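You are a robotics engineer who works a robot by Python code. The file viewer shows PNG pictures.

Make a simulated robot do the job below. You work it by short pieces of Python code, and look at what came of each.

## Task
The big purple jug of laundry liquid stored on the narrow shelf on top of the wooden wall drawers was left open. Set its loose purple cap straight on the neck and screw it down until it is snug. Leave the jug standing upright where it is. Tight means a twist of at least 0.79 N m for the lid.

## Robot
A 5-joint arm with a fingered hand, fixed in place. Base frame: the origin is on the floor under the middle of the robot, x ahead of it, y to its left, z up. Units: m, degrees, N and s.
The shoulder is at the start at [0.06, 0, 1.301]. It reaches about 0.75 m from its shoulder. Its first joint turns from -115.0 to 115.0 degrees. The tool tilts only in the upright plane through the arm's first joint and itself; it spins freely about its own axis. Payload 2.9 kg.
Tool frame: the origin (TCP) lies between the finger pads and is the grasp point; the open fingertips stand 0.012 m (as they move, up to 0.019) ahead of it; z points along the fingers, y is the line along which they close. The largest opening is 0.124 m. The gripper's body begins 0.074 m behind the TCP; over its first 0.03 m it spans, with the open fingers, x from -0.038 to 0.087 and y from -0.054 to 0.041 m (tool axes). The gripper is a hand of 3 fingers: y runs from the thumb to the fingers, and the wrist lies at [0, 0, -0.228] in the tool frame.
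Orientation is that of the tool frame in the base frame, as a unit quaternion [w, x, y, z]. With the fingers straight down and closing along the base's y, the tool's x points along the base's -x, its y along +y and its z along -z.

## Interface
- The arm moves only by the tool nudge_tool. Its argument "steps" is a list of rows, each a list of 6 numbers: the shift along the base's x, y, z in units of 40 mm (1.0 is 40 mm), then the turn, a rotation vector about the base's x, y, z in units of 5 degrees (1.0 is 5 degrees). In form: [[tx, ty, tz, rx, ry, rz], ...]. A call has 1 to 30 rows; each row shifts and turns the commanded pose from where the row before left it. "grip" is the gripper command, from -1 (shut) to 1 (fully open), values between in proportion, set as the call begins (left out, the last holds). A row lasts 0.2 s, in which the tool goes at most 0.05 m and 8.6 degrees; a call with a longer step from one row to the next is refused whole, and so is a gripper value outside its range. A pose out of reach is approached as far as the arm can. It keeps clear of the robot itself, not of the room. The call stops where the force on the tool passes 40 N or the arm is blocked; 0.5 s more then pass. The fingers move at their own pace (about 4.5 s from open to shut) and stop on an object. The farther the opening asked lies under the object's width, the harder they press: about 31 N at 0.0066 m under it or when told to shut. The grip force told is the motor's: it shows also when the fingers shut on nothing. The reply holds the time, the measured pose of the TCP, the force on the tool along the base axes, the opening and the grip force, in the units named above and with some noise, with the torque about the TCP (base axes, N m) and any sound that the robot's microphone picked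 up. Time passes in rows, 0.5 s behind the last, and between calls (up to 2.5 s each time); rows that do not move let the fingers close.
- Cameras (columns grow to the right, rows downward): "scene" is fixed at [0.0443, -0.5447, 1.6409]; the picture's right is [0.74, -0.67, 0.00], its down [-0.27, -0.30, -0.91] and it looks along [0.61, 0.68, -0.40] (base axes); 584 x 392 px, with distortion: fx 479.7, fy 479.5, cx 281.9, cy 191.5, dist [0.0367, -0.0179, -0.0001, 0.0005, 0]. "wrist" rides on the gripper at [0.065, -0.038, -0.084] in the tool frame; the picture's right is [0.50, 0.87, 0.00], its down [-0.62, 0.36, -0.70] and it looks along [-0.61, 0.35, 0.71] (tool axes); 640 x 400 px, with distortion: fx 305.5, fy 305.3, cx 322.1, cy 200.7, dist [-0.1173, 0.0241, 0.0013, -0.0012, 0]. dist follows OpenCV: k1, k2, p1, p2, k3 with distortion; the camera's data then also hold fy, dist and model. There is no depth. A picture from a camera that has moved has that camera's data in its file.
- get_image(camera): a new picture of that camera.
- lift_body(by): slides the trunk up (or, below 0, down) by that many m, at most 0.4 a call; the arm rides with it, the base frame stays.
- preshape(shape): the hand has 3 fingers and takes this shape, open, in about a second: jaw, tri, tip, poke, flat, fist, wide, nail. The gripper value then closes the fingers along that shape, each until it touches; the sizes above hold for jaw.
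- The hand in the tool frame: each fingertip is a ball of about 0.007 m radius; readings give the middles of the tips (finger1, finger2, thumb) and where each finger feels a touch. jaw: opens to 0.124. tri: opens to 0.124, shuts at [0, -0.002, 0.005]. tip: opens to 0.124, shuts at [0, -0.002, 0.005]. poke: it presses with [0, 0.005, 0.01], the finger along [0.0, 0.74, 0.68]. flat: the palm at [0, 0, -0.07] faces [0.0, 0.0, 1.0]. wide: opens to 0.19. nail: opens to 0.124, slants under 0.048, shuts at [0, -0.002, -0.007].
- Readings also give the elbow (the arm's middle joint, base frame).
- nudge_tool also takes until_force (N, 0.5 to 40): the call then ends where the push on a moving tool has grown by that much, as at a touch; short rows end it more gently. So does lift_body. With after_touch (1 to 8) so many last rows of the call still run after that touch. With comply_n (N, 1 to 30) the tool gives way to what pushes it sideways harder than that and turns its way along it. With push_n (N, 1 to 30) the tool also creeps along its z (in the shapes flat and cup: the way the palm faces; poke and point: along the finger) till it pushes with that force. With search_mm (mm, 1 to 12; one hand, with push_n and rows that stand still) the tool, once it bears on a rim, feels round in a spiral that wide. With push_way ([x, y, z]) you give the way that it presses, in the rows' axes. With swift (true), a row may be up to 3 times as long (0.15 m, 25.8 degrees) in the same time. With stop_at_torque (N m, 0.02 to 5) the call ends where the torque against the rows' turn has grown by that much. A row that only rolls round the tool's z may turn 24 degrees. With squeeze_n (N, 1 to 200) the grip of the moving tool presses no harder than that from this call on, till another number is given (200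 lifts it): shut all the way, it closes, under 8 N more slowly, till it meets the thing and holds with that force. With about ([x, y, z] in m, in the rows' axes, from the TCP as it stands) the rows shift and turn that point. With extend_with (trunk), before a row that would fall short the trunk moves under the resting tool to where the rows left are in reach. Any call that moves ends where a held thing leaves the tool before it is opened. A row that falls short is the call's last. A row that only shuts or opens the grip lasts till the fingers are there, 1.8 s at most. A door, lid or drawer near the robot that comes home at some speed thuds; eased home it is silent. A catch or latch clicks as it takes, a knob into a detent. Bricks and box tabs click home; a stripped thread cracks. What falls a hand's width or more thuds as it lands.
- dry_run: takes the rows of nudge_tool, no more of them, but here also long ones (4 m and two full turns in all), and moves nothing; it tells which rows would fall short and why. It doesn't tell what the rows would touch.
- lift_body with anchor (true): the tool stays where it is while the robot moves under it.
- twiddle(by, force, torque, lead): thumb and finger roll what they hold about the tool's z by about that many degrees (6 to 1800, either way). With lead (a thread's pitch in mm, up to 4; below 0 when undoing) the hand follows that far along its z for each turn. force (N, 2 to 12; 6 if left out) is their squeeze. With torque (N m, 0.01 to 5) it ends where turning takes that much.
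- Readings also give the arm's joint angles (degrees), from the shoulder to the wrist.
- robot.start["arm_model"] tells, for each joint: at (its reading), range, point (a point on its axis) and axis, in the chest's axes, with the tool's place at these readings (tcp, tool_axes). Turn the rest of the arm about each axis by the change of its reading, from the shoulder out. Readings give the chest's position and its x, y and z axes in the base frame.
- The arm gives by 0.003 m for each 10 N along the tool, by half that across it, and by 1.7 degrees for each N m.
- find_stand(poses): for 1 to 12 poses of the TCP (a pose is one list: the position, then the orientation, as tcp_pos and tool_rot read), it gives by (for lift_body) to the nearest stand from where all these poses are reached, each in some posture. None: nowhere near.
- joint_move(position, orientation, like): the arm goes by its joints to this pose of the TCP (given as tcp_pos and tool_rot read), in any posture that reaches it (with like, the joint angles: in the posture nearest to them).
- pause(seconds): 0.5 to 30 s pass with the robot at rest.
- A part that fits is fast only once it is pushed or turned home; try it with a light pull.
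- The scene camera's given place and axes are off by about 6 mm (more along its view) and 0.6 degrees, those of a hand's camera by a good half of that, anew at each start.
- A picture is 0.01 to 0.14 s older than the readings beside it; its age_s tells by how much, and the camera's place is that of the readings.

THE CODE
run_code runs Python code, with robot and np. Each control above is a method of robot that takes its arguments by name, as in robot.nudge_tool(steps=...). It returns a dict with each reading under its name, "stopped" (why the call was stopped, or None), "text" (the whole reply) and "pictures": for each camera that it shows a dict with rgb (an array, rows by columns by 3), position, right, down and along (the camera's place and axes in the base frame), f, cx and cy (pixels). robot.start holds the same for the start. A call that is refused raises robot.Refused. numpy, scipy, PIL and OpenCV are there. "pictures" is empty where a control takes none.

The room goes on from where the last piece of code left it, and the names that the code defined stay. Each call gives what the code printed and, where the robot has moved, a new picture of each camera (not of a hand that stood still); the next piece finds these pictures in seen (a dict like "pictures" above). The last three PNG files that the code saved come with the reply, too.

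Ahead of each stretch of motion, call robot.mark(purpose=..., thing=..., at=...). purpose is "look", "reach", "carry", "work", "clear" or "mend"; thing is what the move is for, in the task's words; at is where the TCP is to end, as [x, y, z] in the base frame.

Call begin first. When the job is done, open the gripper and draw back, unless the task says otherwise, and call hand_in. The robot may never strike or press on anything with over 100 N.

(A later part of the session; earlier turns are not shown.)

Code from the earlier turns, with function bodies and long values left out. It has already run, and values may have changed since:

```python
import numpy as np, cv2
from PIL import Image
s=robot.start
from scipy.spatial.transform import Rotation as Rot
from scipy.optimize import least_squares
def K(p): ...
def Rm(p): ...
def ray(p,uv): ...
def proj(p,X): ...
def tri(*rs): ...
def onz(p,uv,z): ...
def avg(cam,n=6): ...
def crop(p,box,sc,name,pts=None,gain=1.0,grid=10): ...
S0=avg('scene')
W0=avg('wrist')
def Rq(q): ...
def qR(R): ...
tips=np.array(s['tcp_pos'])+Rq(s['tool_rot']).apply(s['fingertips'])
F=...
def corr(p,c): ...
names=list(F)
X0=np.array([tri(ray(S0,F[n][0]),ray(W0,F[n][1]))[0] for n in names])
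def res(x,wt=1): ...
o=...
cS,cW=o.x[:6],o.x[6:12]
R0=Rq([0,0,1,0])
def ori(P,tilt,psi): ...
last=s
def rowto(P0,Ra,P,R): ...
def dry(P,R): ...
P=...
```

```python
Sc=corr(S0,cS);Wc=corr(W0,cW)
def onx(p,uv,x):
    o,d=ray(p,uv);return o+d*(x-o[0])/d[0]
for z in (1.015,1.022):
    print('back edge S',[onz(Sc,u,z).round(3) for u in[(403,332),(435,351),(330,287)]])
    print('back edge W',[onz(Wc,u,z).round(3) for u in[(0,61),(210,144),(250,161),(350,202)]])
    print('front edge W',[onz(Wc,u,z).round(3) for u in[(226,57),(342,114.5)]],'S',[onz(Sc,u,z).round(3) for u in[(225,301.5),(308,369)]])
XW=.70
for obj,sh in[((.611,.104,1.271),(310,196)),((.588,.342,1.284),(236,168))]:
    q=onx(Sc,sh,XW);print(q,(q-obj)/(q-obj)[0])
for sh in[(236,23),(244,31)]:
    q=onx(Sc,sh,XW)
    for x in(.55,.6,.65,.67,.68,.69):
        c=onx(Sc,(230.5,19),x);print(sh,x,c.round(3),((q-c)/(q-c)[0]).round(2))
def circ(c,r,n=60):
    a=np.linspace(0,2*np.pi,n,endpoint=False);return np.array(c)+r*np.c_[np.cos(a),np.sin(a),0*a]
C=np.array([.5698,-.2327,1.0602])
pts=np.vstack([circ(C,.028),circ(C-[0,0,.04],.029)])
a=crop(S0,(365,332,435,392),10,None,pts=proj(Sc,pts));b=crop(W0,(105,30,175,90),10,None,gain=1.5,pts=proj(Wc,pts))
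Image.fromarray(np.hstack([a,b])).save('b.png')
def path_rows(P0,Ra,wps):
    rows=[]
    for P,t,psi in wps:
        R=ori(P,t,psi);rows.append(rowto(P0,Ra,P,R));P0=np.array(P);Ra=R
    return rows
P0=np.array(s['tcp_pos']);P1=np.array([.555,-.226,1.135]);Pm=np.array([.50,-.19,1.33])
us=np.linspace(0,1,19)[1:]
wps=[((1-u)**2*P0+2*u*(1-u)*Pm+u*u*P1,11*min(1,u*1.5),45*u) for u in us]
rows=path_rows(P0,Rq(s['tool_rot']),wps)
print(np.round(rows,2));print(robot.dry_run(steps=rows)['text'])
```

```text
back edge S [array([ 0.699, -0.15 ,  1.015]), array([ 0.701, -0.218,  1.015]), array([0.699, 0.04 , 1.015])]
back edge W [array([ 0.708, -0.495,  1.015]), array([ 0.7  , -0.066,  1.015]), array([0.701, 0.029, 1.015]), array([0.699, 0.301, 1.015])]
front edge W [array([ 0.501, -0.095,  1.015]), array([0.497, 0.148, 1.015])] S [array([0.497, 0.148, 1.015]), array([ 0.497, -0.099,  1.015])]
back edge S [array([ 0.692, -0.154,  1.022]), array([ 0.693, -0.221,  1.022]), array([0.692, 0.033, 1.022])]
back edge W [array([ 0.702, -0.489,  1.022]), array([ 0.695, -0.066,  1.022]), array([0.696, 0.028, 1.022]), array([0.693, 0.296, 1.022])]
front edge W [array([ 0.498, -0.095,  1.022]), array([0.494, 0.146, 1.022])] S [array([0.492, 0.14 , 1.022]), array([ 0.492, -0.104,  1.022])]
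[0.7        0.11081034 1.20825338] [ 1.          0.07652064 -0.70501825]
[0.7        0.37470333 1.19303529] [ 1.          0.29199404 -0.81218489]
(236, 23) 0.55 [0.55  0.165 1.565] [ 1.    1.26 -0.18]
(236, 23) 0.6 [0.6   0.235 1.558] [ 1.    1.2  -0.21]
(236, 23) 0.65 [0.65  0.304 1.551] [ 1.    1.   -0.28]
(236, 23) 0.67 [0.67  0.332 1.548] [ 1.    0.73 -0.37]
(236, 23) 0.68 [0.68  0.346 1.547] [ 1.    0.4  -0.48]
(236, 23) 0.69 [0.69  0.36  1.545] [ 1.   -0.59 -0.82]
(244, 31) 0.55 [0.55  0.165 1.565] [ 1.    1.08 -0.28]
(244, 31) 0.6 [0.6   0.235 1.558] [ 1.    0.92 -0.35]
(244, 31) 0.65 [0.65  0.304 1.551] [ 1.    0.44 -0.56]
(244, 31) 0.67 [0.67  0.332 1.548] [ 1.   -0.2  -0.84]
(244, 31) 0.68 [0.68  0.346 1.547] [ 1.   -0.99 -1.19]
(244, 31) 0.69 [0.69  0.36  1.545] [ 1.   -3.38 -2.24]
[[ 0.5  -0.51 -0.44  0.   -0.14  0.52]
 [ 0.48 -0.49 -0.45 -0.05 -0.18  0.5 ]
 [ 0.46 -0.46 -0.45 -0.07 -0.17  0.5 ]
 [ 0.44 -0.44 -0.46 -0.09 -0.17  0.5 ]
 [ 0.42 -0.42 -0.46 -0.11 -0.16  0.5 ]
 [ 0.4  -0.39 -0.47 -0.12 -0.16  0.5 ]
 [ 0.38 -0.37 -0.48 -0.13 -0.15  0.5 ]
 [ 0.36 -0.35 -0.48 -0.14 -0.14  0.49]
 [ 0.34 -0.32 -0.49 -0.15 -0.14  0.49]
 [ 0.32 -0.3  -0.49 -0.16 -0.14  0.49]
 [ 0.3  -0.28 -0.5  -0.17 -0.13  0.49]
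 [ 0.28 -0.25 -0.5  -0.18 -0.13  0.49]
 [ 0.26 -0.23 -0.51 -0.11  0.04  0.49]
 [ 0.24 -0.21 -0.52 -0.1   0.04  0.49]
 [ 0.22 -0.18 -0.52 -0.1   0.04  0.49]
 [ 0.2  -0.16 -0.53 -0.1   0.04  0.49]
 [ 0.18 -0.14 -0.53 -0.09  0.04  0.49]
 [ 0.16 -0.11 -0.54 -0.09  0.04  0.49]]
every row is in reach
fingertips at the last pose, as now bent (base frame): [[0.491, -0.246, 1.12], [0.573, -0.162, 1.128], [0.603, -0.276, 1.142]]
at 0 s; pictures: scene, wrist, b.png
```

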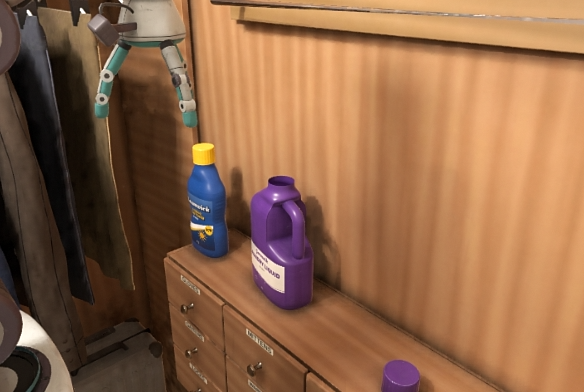

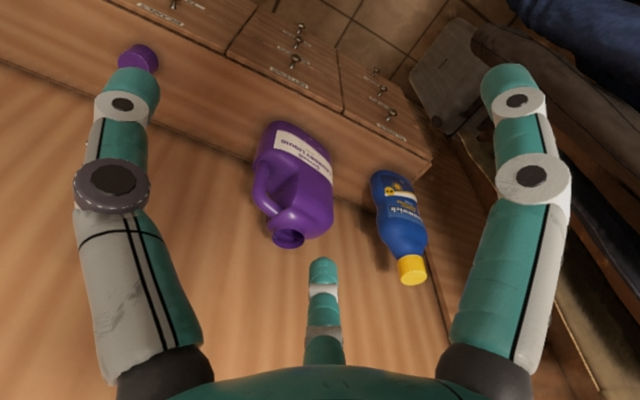

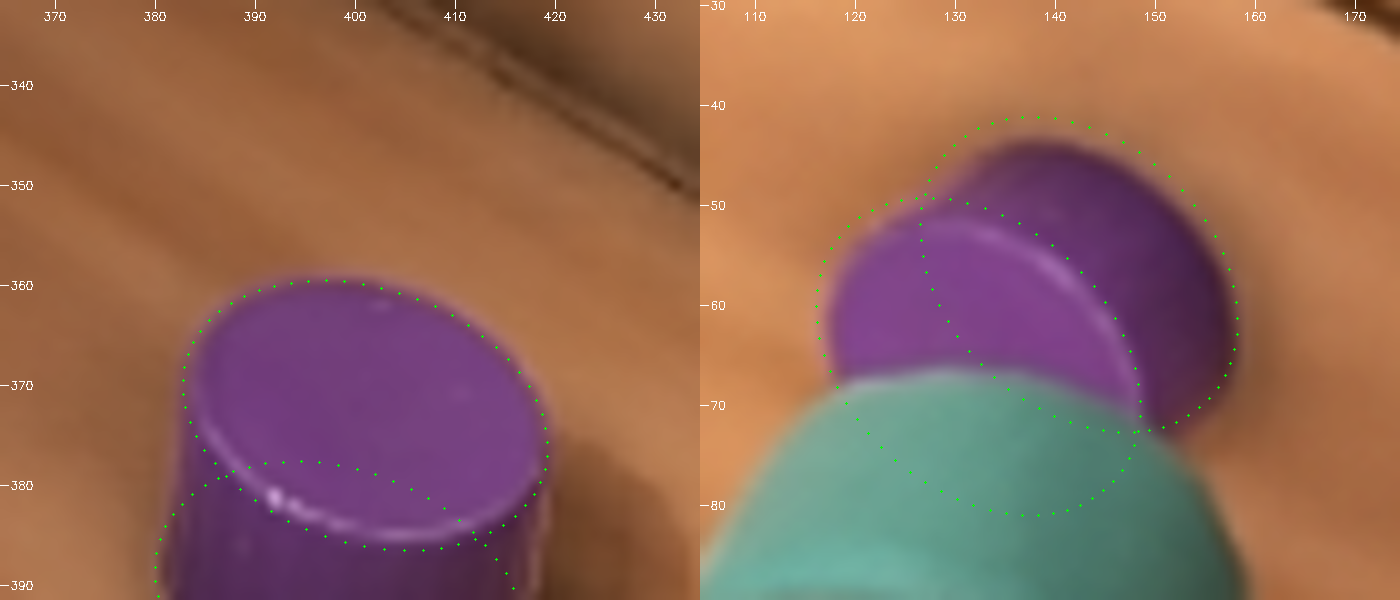

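```python
robot.mark(purpose='reach',thing='loose purple cap',at=[.57,-.233,1.05])
last=robot.nudge_tool(steps=rows[:7],grip=0.5);print(last['text'])
L1=last;S1=avg('scene');W1=avg('wrist')
```

```text
t: 2.6
tcp_pos: [0.4394, -0.1263, 1.3591]
tool_rot: [0.048, -0.154, 0.987, -0.025]
contact_force: [-0.4, -0.6, -0.1]
moment: [0.02, -0.01, 0.02]
opening: 0.09
gripper_force: 0.2
shape: jaw
fingertips: [[0.0447, 0.0257, 0.005], [-0.0453, 0.026, 0.0048], [0.0003, -0.0531, 0.0047]]
joint angles: [18.6, 23.5, 0.0, 67.5, 0.0, 82.8, -126.3]
elbow: [0.1996, -0.048, 1.5577]
joints allow a turn about the tool's z of: [290.0, -40.0]
trunk travel left (down, up): [-0.842, 0.148]
chest position: [0.0013, 0.0009, 1.301]
chest axes: [[1.0, 0.0, -0.0005], [0.0, 1.0, -0.0006], [0.0005, 0.0006, 1.0]]
at 3 s; pictures: scene, wrist
```

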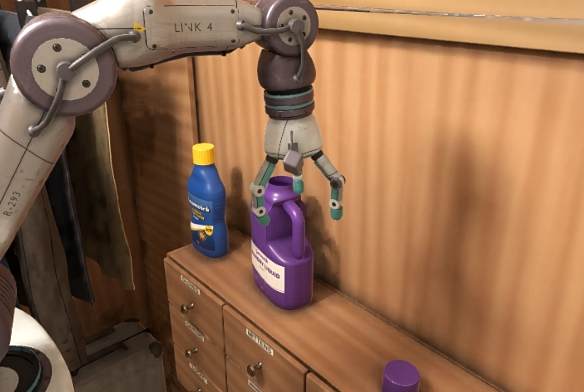

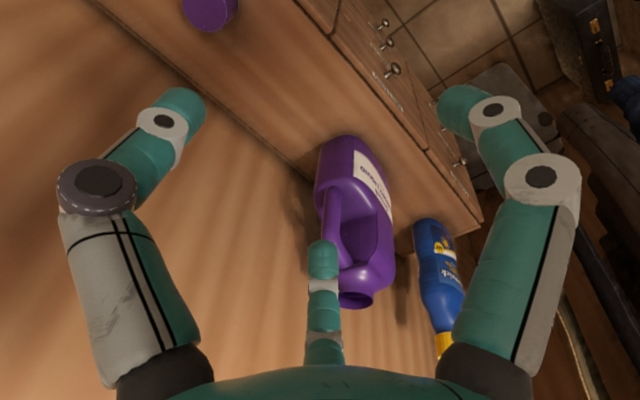

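```python
print(wps[6])
Xd=dict(zip(names,o.x[12:].reshape(-1,3))) if hasattr(o,'x') else None
W1c=corr(W1,cW)
for n in names: print(n,proj(W1c,Xd[n]).round(1))
a=crop(W1,(320,265,390,325),10,None,gain=2,pts=proj(W1c,circ(Xd['neck'],.0255)));b=crop(W1,(175,0,245,60),10,None,gain=2,pts=proj(W1c,circ(Xd['cap'],.028)))
Image.fromarray(np.hstack([a,b])).save('a.png')
crop(W1,(320,10,500,240),5,'b.png',gain=2,pts=proj(W1c,list(Xd.values())))
def tipsof(l): return np.array(l['tcp_pos'])+Rq(l['tool_rot']).apply(l['fingertips'])
crop(S1,(235,110,365,235),8,'c.png',pts=proj(Sc,tipsof(L1)));print(proj(Sc,tipsof(L1)))
```

```text
(array([ 0.44031142, -0.12508519,  1.35936605]), np.float64(6.416666666666666), np.float64(17.499999999999996))
neck [[350.7 299.5]]
yellow [[450.9 356. ]]
cap [[203.9   5.7]]
lt [[351.7 175.6]]
lb [[352.9 149.3]]
k1 [[461.9 160.8]]
k2 [[449.3 125.6]]
k3 [[395.3  68.2]]
mit [[386.4  91.5]]
glo [[458.4 183.9]]
sun [[443.6 242.1]]
spf [[437.5 246.8]]
dc [[483.2 220.8]]
sp1 [[378.8 167.3]]
sp2 [[385.3 181.8]]
[[264.1558467  219.16804573]
 [297.88768826 189.18298002]
 [334.74611971 214.00956731]]
at 3 s; pictures: a.png, b.png, c.png
```

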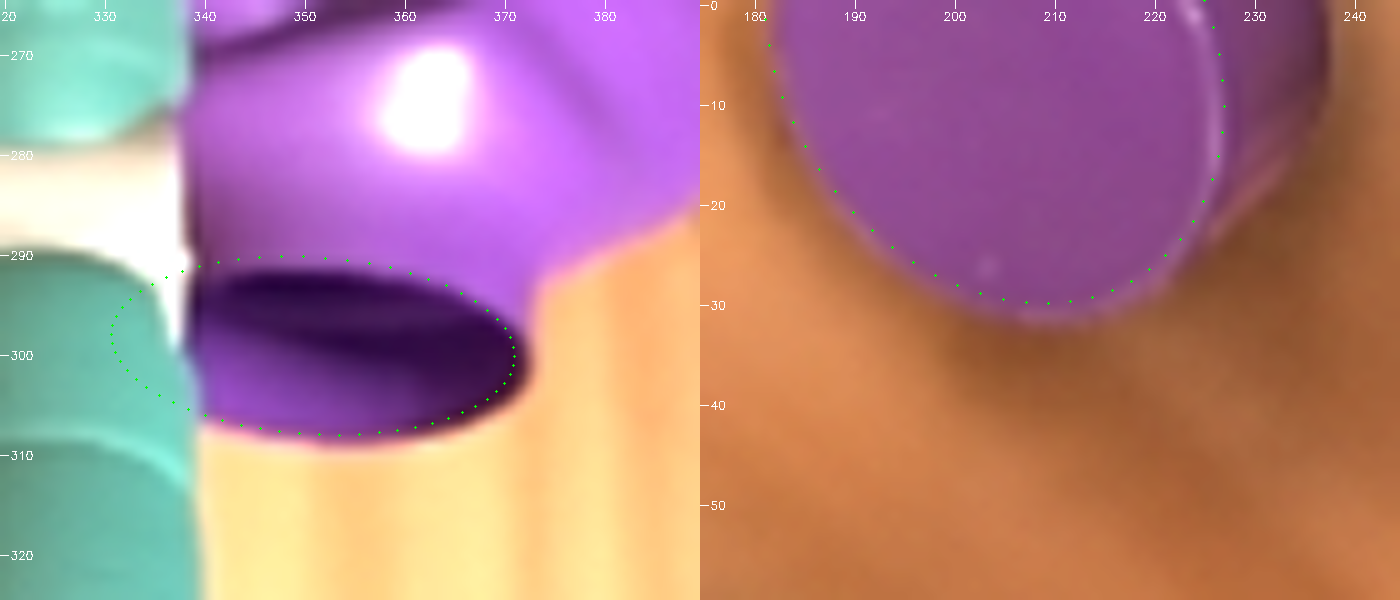

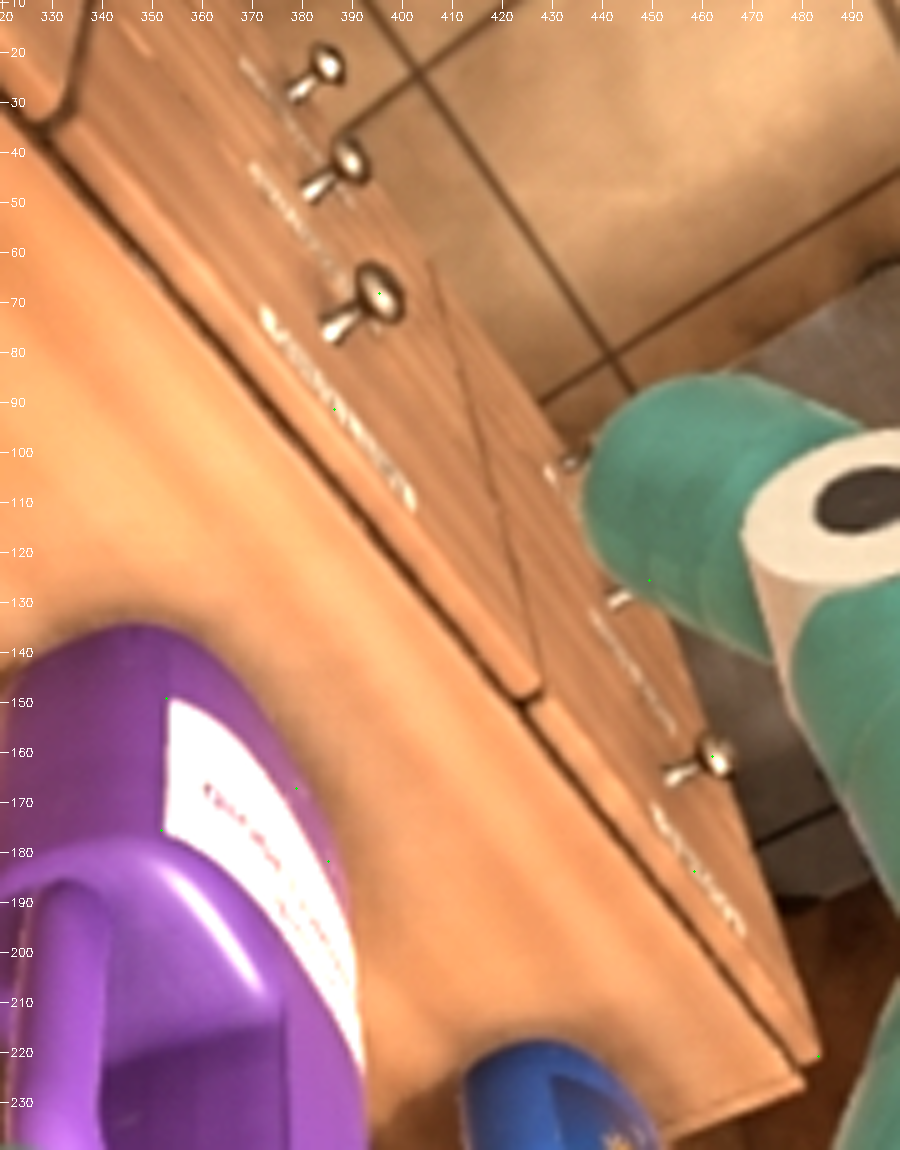

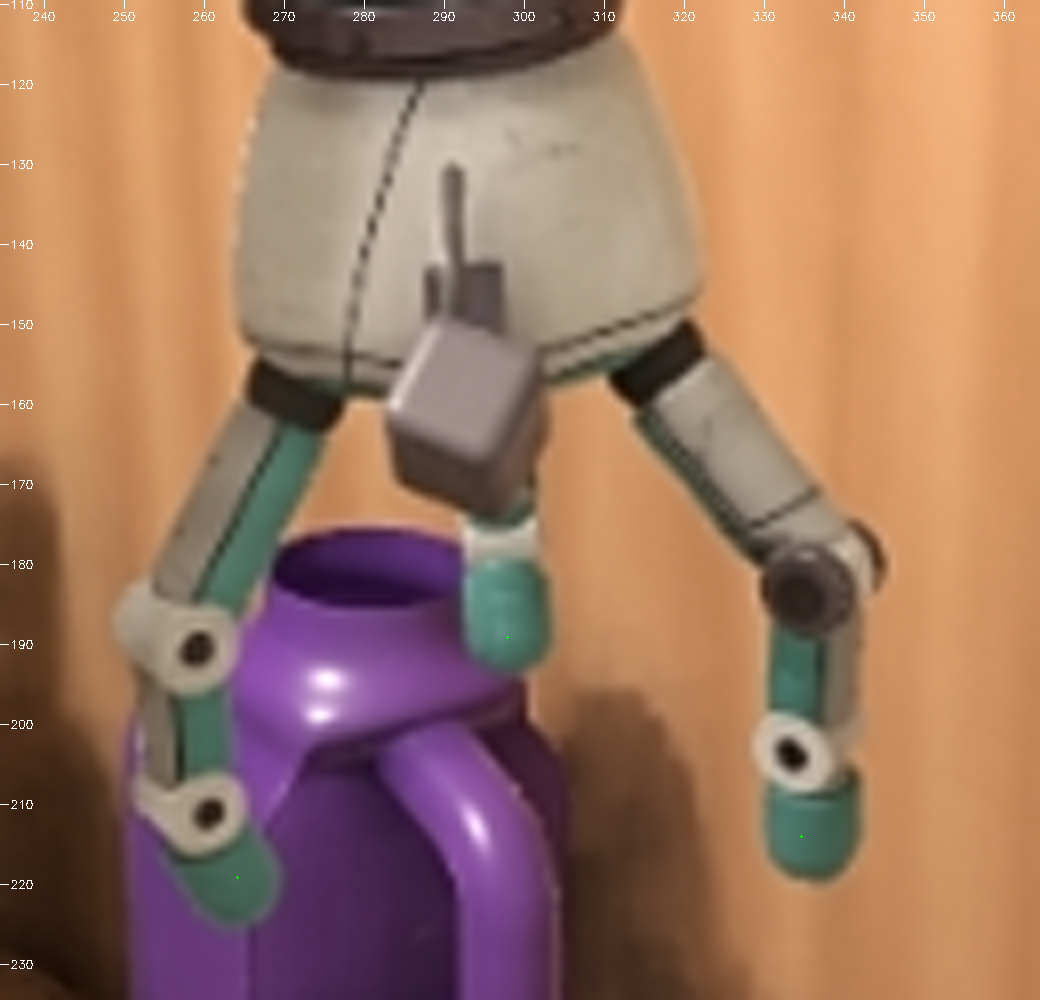

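```python
last=robot.nudge_tool(steps=rows[7:]);print(last['text'])
L2=last;S2=avg('scene');W2=avg('wrist')
cmdP=np.array(wps[-1][0]);cmdR=ori(*wps[-1])
W2c=corr(W2,cW)
pts=np.vstack([circ(Xd['cap'],.028),circ(Xd['cap']-[0,0,.04],.028)])
uv=proj(W2c,pts);print(uv.min(0),uv.max(0))
crop(W2,(230,0,400,160),6,'a.png',gain=1.5,pts=uv)
```

```text
t: 5.5
tcp_pos: [0.5538, -0.2274, 1.1339]
tool_rot: [0.064, -0.381, 0.92, -0.07]
contact_force: [0.2, -0.1, -0.8]
moment: [-0.03, -0.01, 0.02]
opening: 0.0901
gripper_force: 0.0
shape: jaw
fingertips: [[0.0447, 0.0257, 0.005], [-0.0453, 0.026, 0.0048], [0.0003, -0.0531, 0.0047]]
joint angles: [24.7, 63.0, 0.0, 47.3, 0.0, 58.8, -159.7]
elbow: [0.3099, -0.1163, 1.4086]
joints allow a turn about the tool's z of: [330.0, -10.0]
trunk travel left (down, up): [-0.842, 0.148]
chest position: [0.0001, 0.0001, 1.3009]
chest axes: [[1.0, 0.0, -0.001], [0.0, 1.0, -0.0003], [0.001, 0.0003, 1.0]]
[271.08924401  24.45768513] [374.44928904 138.11851171]
at 6 s; pictures: scene, wrist, a.png
```

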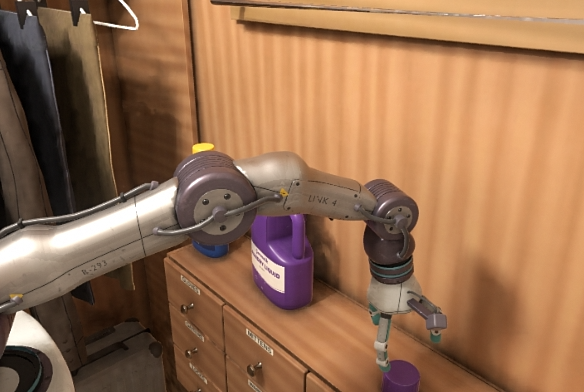

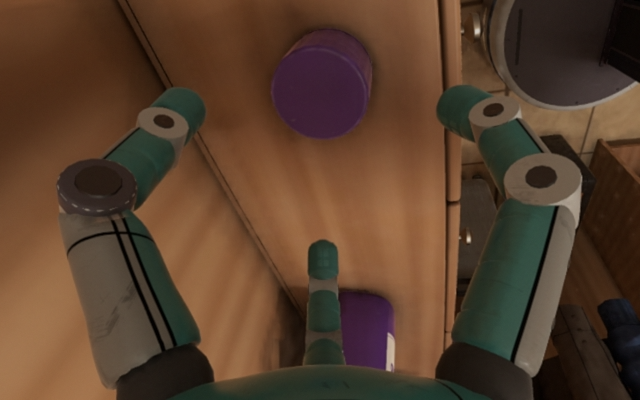

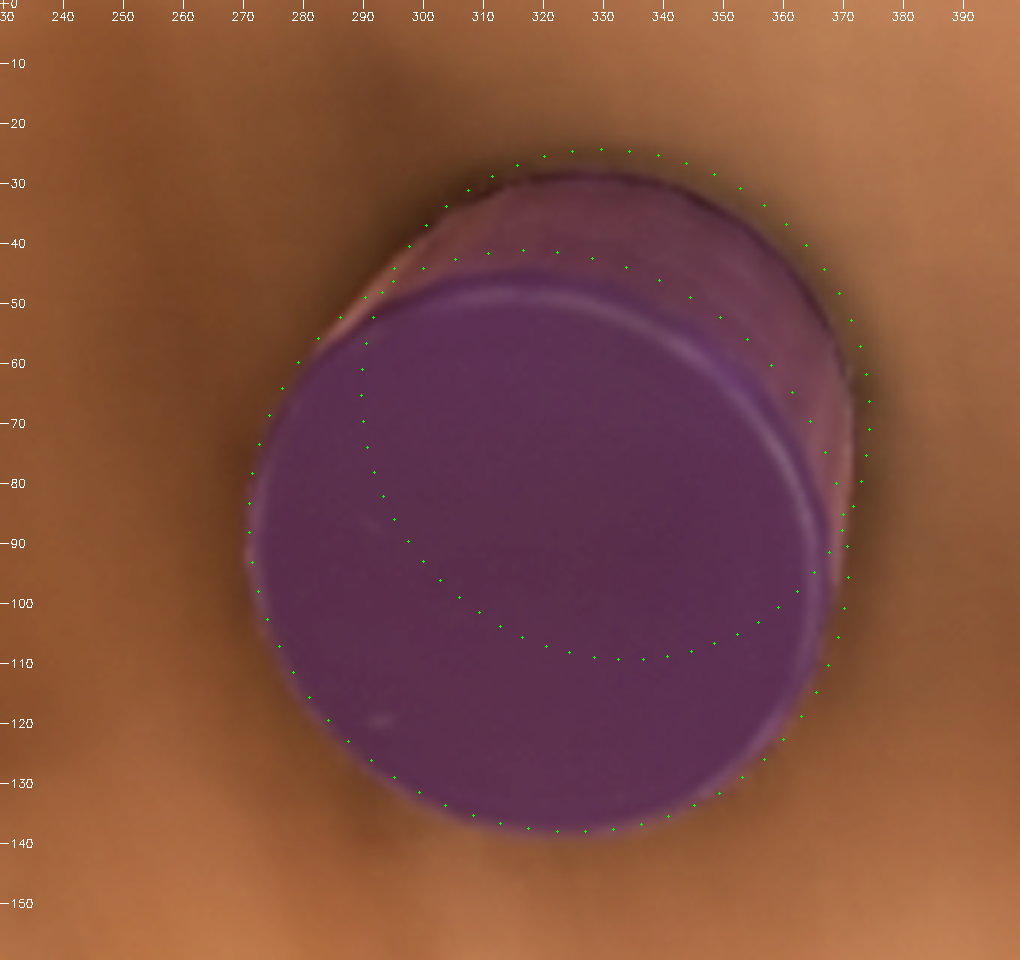

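```python
views={'S':S0,'W0':W0,'W1':W1,'W2':W2}
pobs={'S':{n:F[n][0] for n in names if n not in('neck','cap')},'W0':{n:F[n][1] for n in names if n not in('neck','cap')},
 'W1':{'lt':(352.3,175.8),'lb':(353.4,149.3),'k1':(462.6,161.1),'k3':(395.5,68.2),'mit':(387.2,91.2),'glo':(459.3,183.8),'dc':(483.4,220.7),'sp1':(378.9,167.5),'sp2':(385.3,181.5)}}
cobs=[('S','neck',[(267.7,180.5),(293.9,180.3),(281,175.3),(281,185.7),(272,176.8),(290,176.9),(272,184.3),(290,184.2)]),
('W0','neck',[(271.6,236.5),(304,238.7),(288.5,248.3),(288,228),(277,244.7),(299,245.3),(298,231),(278,229.7)]),
('W1','neck',[(372.7,301),(355,309.2),(350,291.3),(341,307),(366,307.2),(364,293.7),(341,292.2)]),
('S','cap',[(383,369),(419.5,376),(398,359.2),(404,386),(389,361.5),(412,364),(389,380),(414,384)]),
('W0','cap',[(117.3,62),(128,51),(120,55.3),(140,55.3),(146,62),(148.7,69)]),
('W1','cap',[(181.6,3),(184.3,14),(190,22.7),(199,29.4),(209,31.8),(219,29.4),(225,22),(227.6,11),(226,1)]),
('W2','cap',[(270.4,90),(273,106),(281,119),(295,131.5),(310,137.5),(324,139),(340,136),(353,128),(363,115),(368,98),(366,80),(358,65),(345,53),(330,46.5),(315,44.5),(300,47),(285,56),(275,70)]),
('W2','capb',[(305,34.3),(316,29.5),(328,28),(342,30.5),(355,37.5),(365,49),(371,62)]),
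('W0','capb',[(138,43.3),(146,46),(153,52),(158,62),(156,70)])]
tobs=[(tipsof(s)[[0,2]],[(101.3,111.8),(189.6,120.5)]),(tipsof(L1),[(263.7,219.6),(297.8,188.6),(335.8,214)])]
def cdist(p,c,r,uv):
    uv=np.array(uv,float);q=proj(p,circ(c,r,120));q2=np.roll(q,-1,0);m=(q+q2)/2
    i=np.argmin(((uv[:,None]-m[None])**2).sum(2),1);t=q2[i]-q[i];t/=np.linalg.norm(t,axis=1)[:,None];d=uv-q[i]
    return t[:,0]*d[:,1]-t[:,1]*d[:,0]
def bundle():
    pn=list(pobs['S']);wv=[v for v in views if v!='S']
    x0=np.r_[cS,cW,Xd['neck'],.0255,Xd['cap'],.0275,.04,np.zeros(6*len(wv)),np.array([Xd[n] for n in pn]).ravel()]
    def un(x):
        cam={'S':corr(S0,x[:6])}
        for i,v in enumerate(wv):cam[v]=corr(views[v],x[6:12]+x[21+6*i:27+6*i])
        return cam,dict(zip(pn,x[21+6*len(wv):].reshape(-1,3)))
    def f(x):
        cam,d=un(x);r=[x[:3]/[.004,.004,.007],x[3:6]/np.radians(.45),x[6:9]/.0025,x[9:12]/np.radians(.25)]
        r.append(x[21:21+6*len(wv)]/np.tile([.0005]*3+[np.radians(.1)]*3,len(wv)))
        for v,ob in pobs.items(): r.append((proj(cam[v],[d[n] for n in ob])-list(ob.values())).ravel()/.45)
        for v,n,uv in cobs:
            c,rr={'neck':(x[12:15],x[15]),'cap':(x[16:19],x[19]),'capb':(x[16:19]-[0,0,x[20]],x[19])}[n]
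            r.append(cdist(cam[v],c,rr,uv)/.6)
        for X,uv in tobs:r.append((proj(cam['S'],X)-uv).ravel()/.8)
        r.append(np.array([d['k1'][2]-d['k3'][2],d['mit'][2]-d['glo'][2],d['k1'][0]-d['k2'][0],d['k1'][1]-d['k2'][1]])/.0007)
        return np.concatenate(r)
    ob=least_squares(f,x0,x_scale=.01,diff_step=None);x=ob.x;sd=np.sqrt(np.diag(np.linalg.inv(ob.jac.T@ob.jac)))
    print('cost',ob.cost,len(ob.fun)-len(x));print('S',x[:3].round(4),np.degrees(x[3:6]).round(2),'W',x[6:9].round(4),np.degrees(x[9:12]).round(2),sd[6:9].round(4))
    print('neck',x[12:16].round(4),sd[12:16].round(4),np.hypot(x[12]-.06,x[13]));print('cap',x[16:21].round(4),sd[16:21].round(4),np.hypot(x[16]-.06,x[17]))
    return x,*un(x)
xb,cams,pts3=bundle()
print(proj(cams['W2'],tipsof(L2)))
a=crop(W2,(130,70,220,150),5,None,gain=1.5,pts=proj(cams['W2'],tipsof(L2)));b=crop(W2,(280,220,370,300),5,None,gain=1.5,pts=proj(cams['W2'],tipsof(L2)));c=crop(W2,(425,70,515,150),5,None,gain=1.5,pts=proj(cams['W2'],tipsof(L2)))
Image.fromarray(np.hstack([a,b,c])).save('a.png')
```

```text
cost 21.089287028367735 112
S [-0.0038  0.0032  0.0055] [-0.55 -0.27 -0.38] W [-0.0019  0.0019  0.0004] [0.05 0.17 0.31] [0.0012 0.0012 0.0016]
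neck [0.6095 0.1025 1.2717 0.0254] [0.0015 0.0015 0.0016 0.0003] 0.559012163542126
cap [ 0.5728 -0.2307  1.0564  0.028   0.0382] [0.0013 0.0013 0.0018 0.0002 0.0009] 0.562318246054993
[[468.37100459 112.23306884]
 [327.84108551 256.81628638]
 [186.34584445 110.99479535]]
at 6 s; pictures: a.png
```

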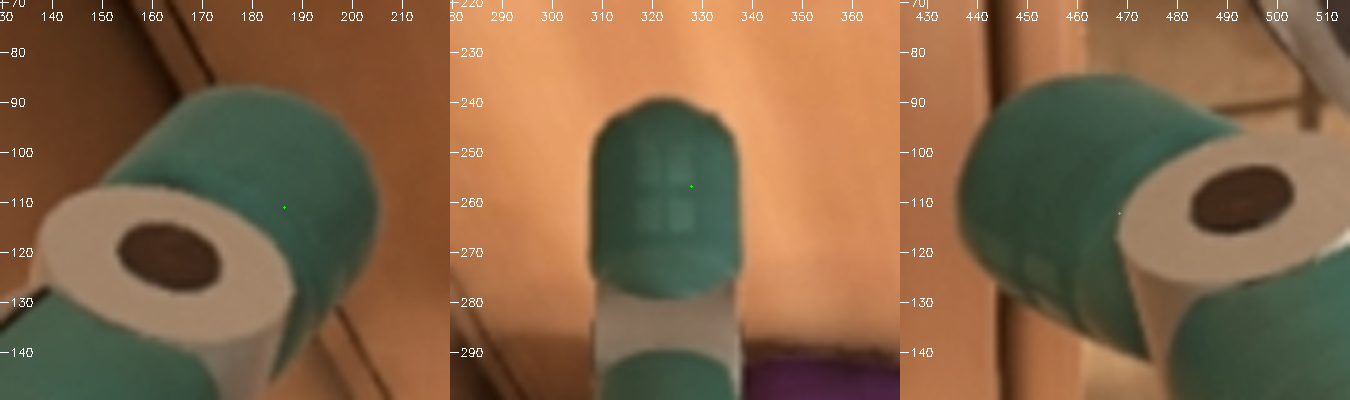

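```python
wtobs=[('W2',tipsof(L2),[(460,107),(322.8,253.5),(182,108)])]
def bundle():
    pn=list(pobs['S']);wv=[v for v in views if v!='S']
    x0=np.r_[cS,cW,Xd['neck'],.0255,Xd['cap'],.0275,.04,np.zeros(6*len(wv)),np.array([Xd[n] for n in pn]).ravel()]
    def un(x):
        cam={'S':corr(S0,x[:6])}
        for i,v in enumerate(wv):cam[v]=corr(views[v],x[6:12]+x[21+6*i:27+6*i])
        return cam,dict(zip(pn,x[21+6*len(wv):].reshape(-1,3)))
    def f(x):
        cam,d=un(x);r=[x[:3]/[.004,.004,.007],x[3:6]/np.radians(.45),x[6:9]/.0025,x[9:12]/np.radians(.25)]
        r.append(x[21:21+6*len(wv)]/np.tile([.0007]*3+[np.radians(.12)]*3,len(wv)))
        for v,ob in pobs.items(): r.append((proj(cam[v],[d[n] for n in ob])-list(ob.values())).ravel()/.45)
        for v,n,uv in cobs:
            c,rr={'neck':(x[12:15],x[15]),'cap':(x[16:19],x[19]),'capb':(x[16:19]-[0,0,x[20]],x[19])}[n]
            r.append(cdist(cam[v],c,rr,uv)/.6)
        for X,uv in tobs:r.append((proj(cam['S'],X)-uv).ravel()/.8)
        for v,X,uv in wtobs:r.append(((proj(corr(views[v],x[6:12]),X)-uv)/[1.2,2]).ravel())
        r.append(np.array([d['k1'][2]-d['k3'][2],d['mit'][2]-d['glo'][2],d['k1'][0]-d['k2'][0],d['k1'][1]-d['k2'][1]])/.0007)
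        return np.concatenate(r)
    ob=least_squares(f,x0,x_scale=.01,diff_step=None);x=ob.x;sd=np.sqrt(np.diag(np.linalg.inv(ob.jac.T@ob.jac)))
    print('cost',ob.cost,len(ob.fun)-len(x));print('S',x[:3].round(4),np.degrees(x[3:6]).round(2),'W',x[6:9].round(4),np.degrees(x[9:12]).round(2),sd[6:9].round(4))
    print('neck',x[12:16].round(4),sd[12:16].round(4),np.hypot(x[12]-.06,x[13]));print('cap',x[16:21].round(4),sd[16:21].round(4),np.hypot(x[16]-.06,x[17]))
    return x,*un(x)
xb,cams,pts3=bundle()
for t in(9,9.5,10,10.5,11,11.5):
    P=np.r_[xb[16:18],1.05];print(t,'cap',dry(P,ori(P,t,45))[:80])
    for z in(1.28,1.30,1.33):
        P=np.r_[xb[12:14],z-.146];print(t,z,dry(P,ori(P,t,80))[:80])
```

```text
cost 24.347663447380757 118
S [-0.0027  0.004   0.0064] [-0.46 -0.4  -0.29] W [ 0.0003  0.0036 -0.0008] [0.12 0.11 0.38] [0.0003 0.0005 0.0006]
neck [0.6092 0.1038 1.2723 0.0254] [0.0015 0.0014 0.0012 0.0003] 0.5588925453801987
cap [ 0.5707 -0.2299  1.0582  0.028   0.0382] [0.0009 0.0008 0.0013 0.0002 0.0009] 0.5600623864521422
9 cap every row is in reach
9 1.28 would fall short: row 1 (row 1: the arm is stretched; short by 0.006 m and 1.0 d
9 1.3 would fall short: row 1 (row 1: the arm is stretched; short by 0.013 m and 1.0 d
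9 1.33 would fall short: row 1 (row 1: the arm is stretched; short by 0.024 m and 3.0 d
9.5 cap every row is in reach
9.5 1.28 every row is in reach
9.5 1.3 would fall short: row 1 (row 1: the arm is stretched; short by 0.009 m and 1.0 d
9.5 1.33 would fall short: row 1 (row 1: the arm is stretched; short by 0.021 m and 2.0 d
10 cap every row is in reach
10 1.28 every row is in reach
10 1.3 every row is in reach
10 1.33 would fall short: row 1 (row 1: the arm is stretched; short by 0.017 m and 2.0 d
10.5 cap every row is in reach
10.5 1.28 every row is in reach
10.5 1.3 every row is in reach
10.5 1.33 would fall short: row 1 (row 1: the arm is stretched; short by 0.011 m and 1.0 d
11 cap every row is in reach
11 1.28 every row is in reach
11 1.3 every row is in reach
11 1.33 would fall short: row 1 (row 1: the arm is stretched; short by 0.007 m and 1.0 d
11.5 cap every row is in reach
11.5 1.28 every row is in reach
11.5 1.3 every row is in reach
11.5 1.33 every row is in reach
at 6 s; pictures: scene, wrist
```

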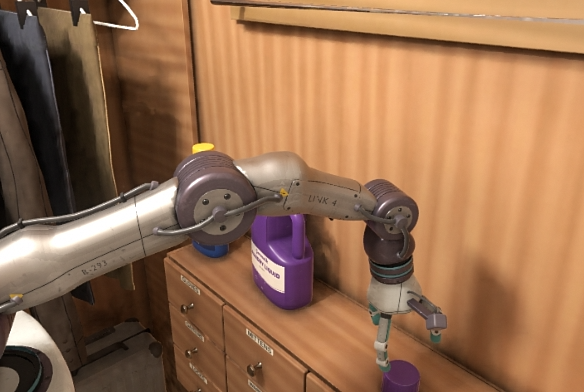

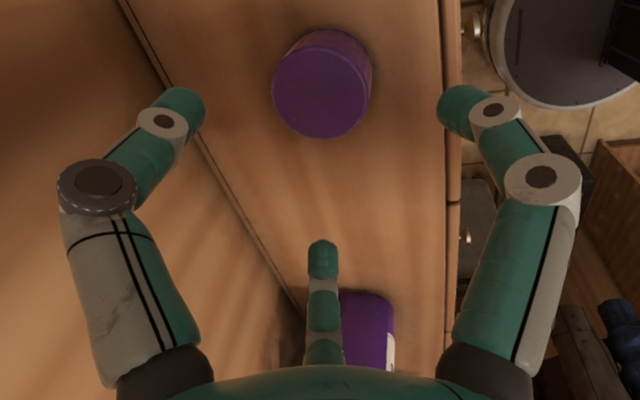

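```python
TIPC=np.array([0,-.0008,.005])
def tcp_for(axis_xy,ztip,t,psi):
    c=np.r_[axis_xy,ztip];return c-ori(c,t,psi).apply(TIPC)
def go(wp,**kw):
    global last,cmdP,cmdR
    rows=path_rows(cmdP,cmdR,wp)
    last=robot.nudge_tool(steps=rows,**kw);print(last['text'])
    cmdP=np.array(wp[-1][0]);cmdR=ori(*wp[-1]);print('cmd',cmdP.round(4))
    return last
G=tcp_for(xb[16:18],1.046,11,45)+[.0007,.0007,0]
robot.mark(purpose='reach',thing='loose purple cap',at=G.tolist())
Pa=cmdP.copy()
wp=[(Pa+(G-Pa)*[min(1,u*1.4),min(1,u*1.4),u],11,45) for u in(.15,.35,.55,.72,.86,.95,1)]
go(wp,grip=0.25)
L3=last;W3=avg('wrist')
c=corr(W3,xb[6:12]);pts=np.vstack([circ(xb[16:19],.028),circ(xb[16:19]-[0,0,.0382],.028),tipsof(L3)])
crop(W3,(170,50,480,280),4,'a.png',gain=1.5,pts=proj(c,pts),grid=20)
```

```text
t: 8.0
tcp_pos: [0.5708, -0.2298, 1.0499]
tool_rot: [0.064, -0.381, 0.92, -0.069]
contact_force: [-0.2, 0.8, -0.8]
moment: [0.03, -0.02, -0.04]
opening: 0.0775
gripper_force: 0.1
shape: jaw
fingertips: [[0.0391, 0.0223, 0.0054], [-0.0387, 0.0213, 0.0048], [0.0002, -0.0449, 0.0053]]
joint angles: [24.3, 78.1, 0.0, 34.0, 0.0, 57.1, -159.3]
elbow: [0.3258, -0.1201, 1.3306]
joints allow a turn about the tool's z of: [330.0, -10.0]
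trunk travel left (down, up): [-0.842, 0.148]
chest position: [0.0004, -0.0, 1.3009]
chest axes: [[1.0, 0.0, -0.0012], [0.0, 1.0, -0.0001], [0.0012, 0.0001, 1.0]]
cmd [ 0.57   -0.2282  1.0508]
at 8 s; pictures: scene, wrist, a.png
```

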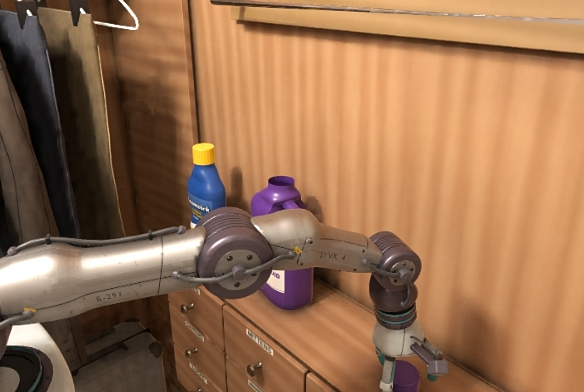

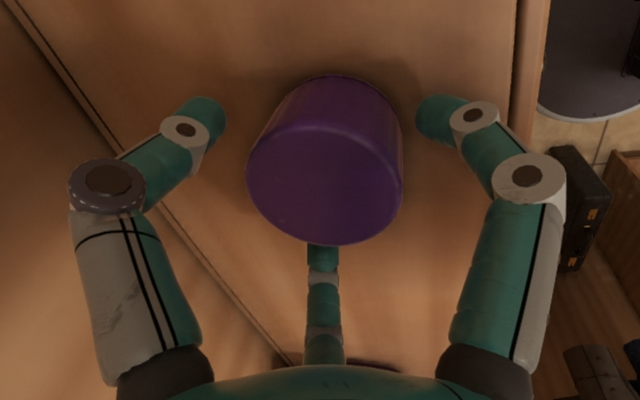

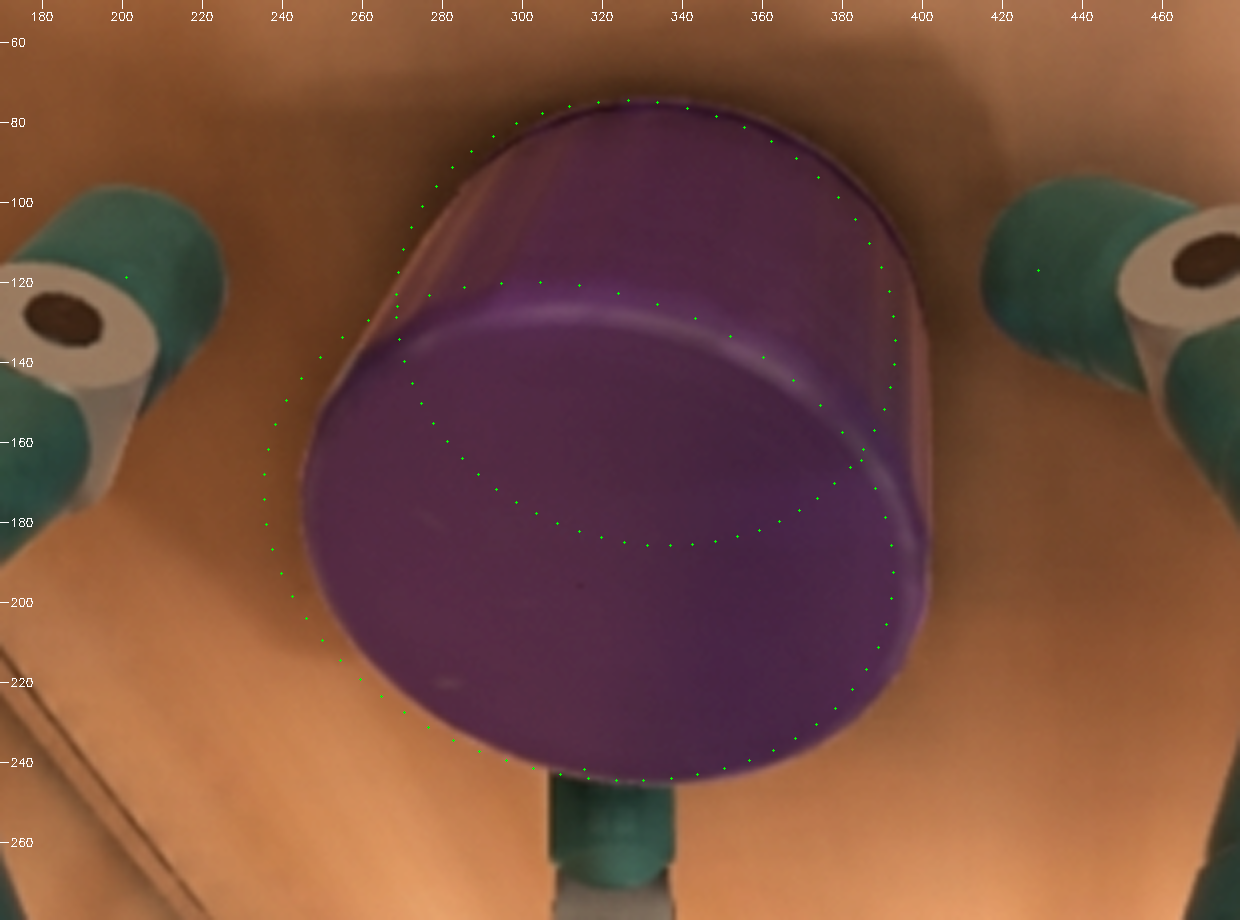

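```python
views['W3']=W3
cobs+= [('W3','cap',[(244.7,172),(249,195),(262,216),(283,233),(307,243),(332,246),(358,242.5),(380,233),(395,217),(402.5,192),(396,166),(378,144),(350,128),(312,120.5),(280,125),(258,140),(248,157)]),
('W3','capb',[(286,95),(300,83.5),(316,76.3),(334,74),(354,77.5),(372,87),(388,103),(398,121)])]
xb,cams,pts3=bundle()
print(xb[21:45].reshape(-1,6).round(4))
pp=np.array([robot.get_image(camera='wrist')['pictures']['wrist']['position'] for _ in range(6)]);print(pp,W3['position'])
print(robot.get_image(camera='wrist')['text'])
for L,W in((s,W0),(L1,W1),(L2,W2),(L3,W3)):
    R=Rq(L['tool_rot']);print(R.inv().apply(W['position']-np.array(L['tcp_pos'])).round(4),R.inv().apply(Rm(W)).round(4).tolist())
```

```text
cost 45.43482556224356 143
S [-0.002   0.0033  0.0069] [-0.55 -0.49 -0.16] W [-0.0002  0.004  -0.0007] [0.32 0.31 0.53] [0.0004 0.0005 0.0006]
neck [0.608  0.1032 1.272  0.0253] [0.0012 0.0003 0.0009 0.0003] 0.5576429100346428
cap [ 0.5689 -0.2297  1.0583  0.0279  0.0387] [0.0006 0.0006 0.001  0.0002 0.0005] 0.5582976521141833
[[-0.0004  0.0001 -0.0002  0.0002 -0.0019 -0.0001]
 [-0.0004 -0.0003  0.0003  0.0003 -0.0004  0.0002]
 [ 0.001   0.0002 -0.0001 -0.0004  0.0018  0.0008]
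 [-0.0012 -0.0001  0.0002  0.0016  0.0005  0.0011]]
[[ 0.5352 -0.2956  1.1342]
 [ 0.5352 -0.2956  1.1342]
 [ 0.5352 -0.2956  1.1342]
 [ 0.5352 -0.2956  1.1342]
 [ 0.5352 -0.2956  1.1342]
 [ 0.5352 -0.2956  1.1342]] [ 0.5352 -0.2956  1.1342]
taken
[ 0.0653 -0.0384 -0.0835] [[0.5007, 0.8656, -0.0032], [-0.6188, 0.3553, -0.7006], [-0.6053, 0.3528, 0.7136]]
[ 0.0664 -0.0367 -0.085 ] [[0.4991, 0.8666, 0.0005], [-0.6186, 0.3566, -0.7001], [-0.6069, 0.3491, 0.714]]
[ 0.063  -0.038  -0.0815] [[0.4993, 0.8664, -0.0007], [-0.6187, 0.356, -0.7003], [-0.6065, 0.3501, 0.7138]]
[ 0.0662 -0.0363 -0.0837] [[0.5006, 0.8657, 0.0011], [-0.6167, 0.3575, -0.7013], [-0.6075, 0.3504, 0.7129]]
at 8 s; pictures: none, as the robot has not moved
```

```python
for L,W in((s,W0),(L1,W1),(L2,W2),(L3,W3)):
    p=L['pictures']['wrist'];R=Rq(L['tool_rot'])
    g=lambda q:cv2.cvtColor(q['rgb'],cv2.COLOR_RGB2GRAY)[0:240,230:420].astype(np.float32)
    print(p['position'],W['position'],R.inv().apply(p['position']-np.array(L['tcp_pos'])).round(4),cv2.phaseCorrelate(g(p),g(W)))
print(seen['wrist']['position'],cv2.phaseCorrelate(g(seen['wrist']),g(W3)))
# cap in the tool frame, through the calibrated camera
Rt=np.array([[.5,.866,0],[-.6177,.3566,-.7009],[-.607,.3505,.7133]]);pt=np.array([.0655,-.0378,-.0838])
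def camtool(W):
    q=dict(W);q['position']=pt;q['right'],q['down'],q['along']=Rt;return corr(q,xb[6:12])
def totool(cam,X):
    ct=camtool(W3);return (np.atleast_2d(X)-cam['position'])@Rm(cam).T@Rm(ct)+ct['position']
print(totool(cams['W3'],[xb[16:19],xb[16:19]-[0,0,.013],xb[16:19]-[0,0,.0387]]).round(4))
print(proj(camtool(W3),L3['fingertips']))
```

```text
[ 0.2522 -0.0397  1.5709] [ 0.2522 -0.0397  1.5709] [ 0.0653 -0.0384 -0.0835] ((0.005138306630072975, 0.001253282084149987), 0.978070839246114)
Traceback (most recent call last):
  File "code15", line 3, in <module>
    p=L['pictures']['wrist'];R=Rq(L['tool_rot'])
      ~~~~~~~~~~~~~^^^^^^^^^
KeyError: 'wrist'
at 8 s; pictures: none, as the robot has not moved
```

```python
print(seen['wrist']['position'],cv2.phaseCorrelate(g(seen['wrist']),g(W3)))
Rt=np.array([[.5,.866,0],[-.6177,.3566,-.7009],[-.607,.3505,.7133]]);pt=np.array([.0653,-.0377,-.0838])
def camtool(W):
    q=dict(W);q['position']=pt;q['right'],q['down'],q['along']=Rt;return corr(q,xb[6:12])
def totool(cam,X):
    ct=camtool(W3);return (np.atleast_2d(X)-cam['position'])@Rm(cam).T@Rm(ct)+ct['position']
def toolpose(W):
    q=dict(W);q['right'],q['down'],q['along']=Rt
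    R=Rm(W).T@Rm(q);return W['position']-R@pt,R
def tipsW(W,L):
    p,R=toolpose(W);return p+np.array(L['fingertips'])@R.T
wtobs=[('W2',tipsW(W2,L2),[(460,107),(322.8,253.5),(182,108)]),('W3',tipsW(W3,L3)[[0,2]],[(438,117),(203.5,118.5)])]
xb,cams,pts3=bundle()
print([toolpose(W)[0].round(4) for W in(W0,W1,W2,W3)])
print(totool(cams['W3'],[xb[16:19],xb[16:19]-[0,0,.013],xb[16:19]-[0,0,.0387]]).round(4))
print(proj(camtool(W3),L3['fingertips']))
```

```text
[ 0.5352 -0.2956  1.1342] ((-0.0011250748380433606, -0.03531099352889555), 0.9952195123665862)
cost 47.154969104988936 147
S [-0.0029  0.0026  0.0078] [-0.62 -0.41 -0.15] W [-0.0011  0.0035  0.0019] [0.3  0.35 0.55] [0.0003 0.0004 0.0004]
neck [0.6089 0.1035 1.2708 0.0252] [0.0015 0.0013 0.0012 0.0003] 0.5585465865453325
cap [ 0.5705 -0.2287  1.0561  0.0279  0.0388] [0.0006 0.0006 0.001  0.0002 0.0005] 0.5594029607697749
[array([ 0.3177, -0.002 ,  1.4873]), array([ 0.438 , -0.1258,  1.3601]), array([ 0.556 , -0.2262,  1.1318]), array([ 0.5692, -0.2294,  1.0496])]
[[-0.0013 -0.0004 -0.0067]
 [-0.0005  0.0019  0.0061]
 [ 0.0012  0.0064  0.0314]]
[[439.27161398 116.08057933]
 [321.08295654 243.73533895]
 [205.57333401 118.06425992]]
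at 8 s; pictures: none, as the robot has not moved
```

```python
G2=cmdP+[-.0011,.0016,0]
go([(G2,11,45)]*9,grip=-1,squeeze_n=7)
L4=last;W4=avg('wrist')
a=crop(W3,(190,50,460,280),3,None,gain=1.5,grid=20);b=crop(W4,(190,50,460,280),3,None,gain=1.5,grid=20)
Image.fromarray(np.hstack([a,b])).save('a.png')
```

```text
t: 9.9
tcp_pos: [0.5694, -0.2286, 1.051]
tool_rot: [0.064, -0.381, 0.92, -0.069]
contact_force: [0.2, -0.9, -0.2]
mean force: [0.17, -0.15, 0.33]
moment: [0.0, -0.04, -0.02]
opening: 0.0518
gripper_force: 7.0
shape: jaw
fingertips: [[0.0289, 0.0168, 0.0052], [-0.0284, 0.0173, 0.005], [0.0002, -0.0317, 0.0056]]
touch: [[0.0251, 0.0149, 0.0047], [-0.0245, 0.0138, 0.0049], [-0.0005, -0.0277, 0.0039]]
joint angles: [24.2, 77.0, 0.0, 36.4, 0.0, 55.8, -159.2]
elbow: [0.3286, -0.1199, 1.3347]
joints allow a turn about the tool's z of: [330.0, -10.0]
trunk travel left (down, up): [-0.842, 0.148]
chest position: [0.0004, -0.0, 1.3009]
chest axes: [[1.0, 0.0, -0.0012], [0.0, 1.0, -0.0002], [0.0012, 0.0002, 1.0]]
cmd [ 0.5689 -0.2266  1.0508]
at 10 s; pictures: scene, wrist, a.png
```

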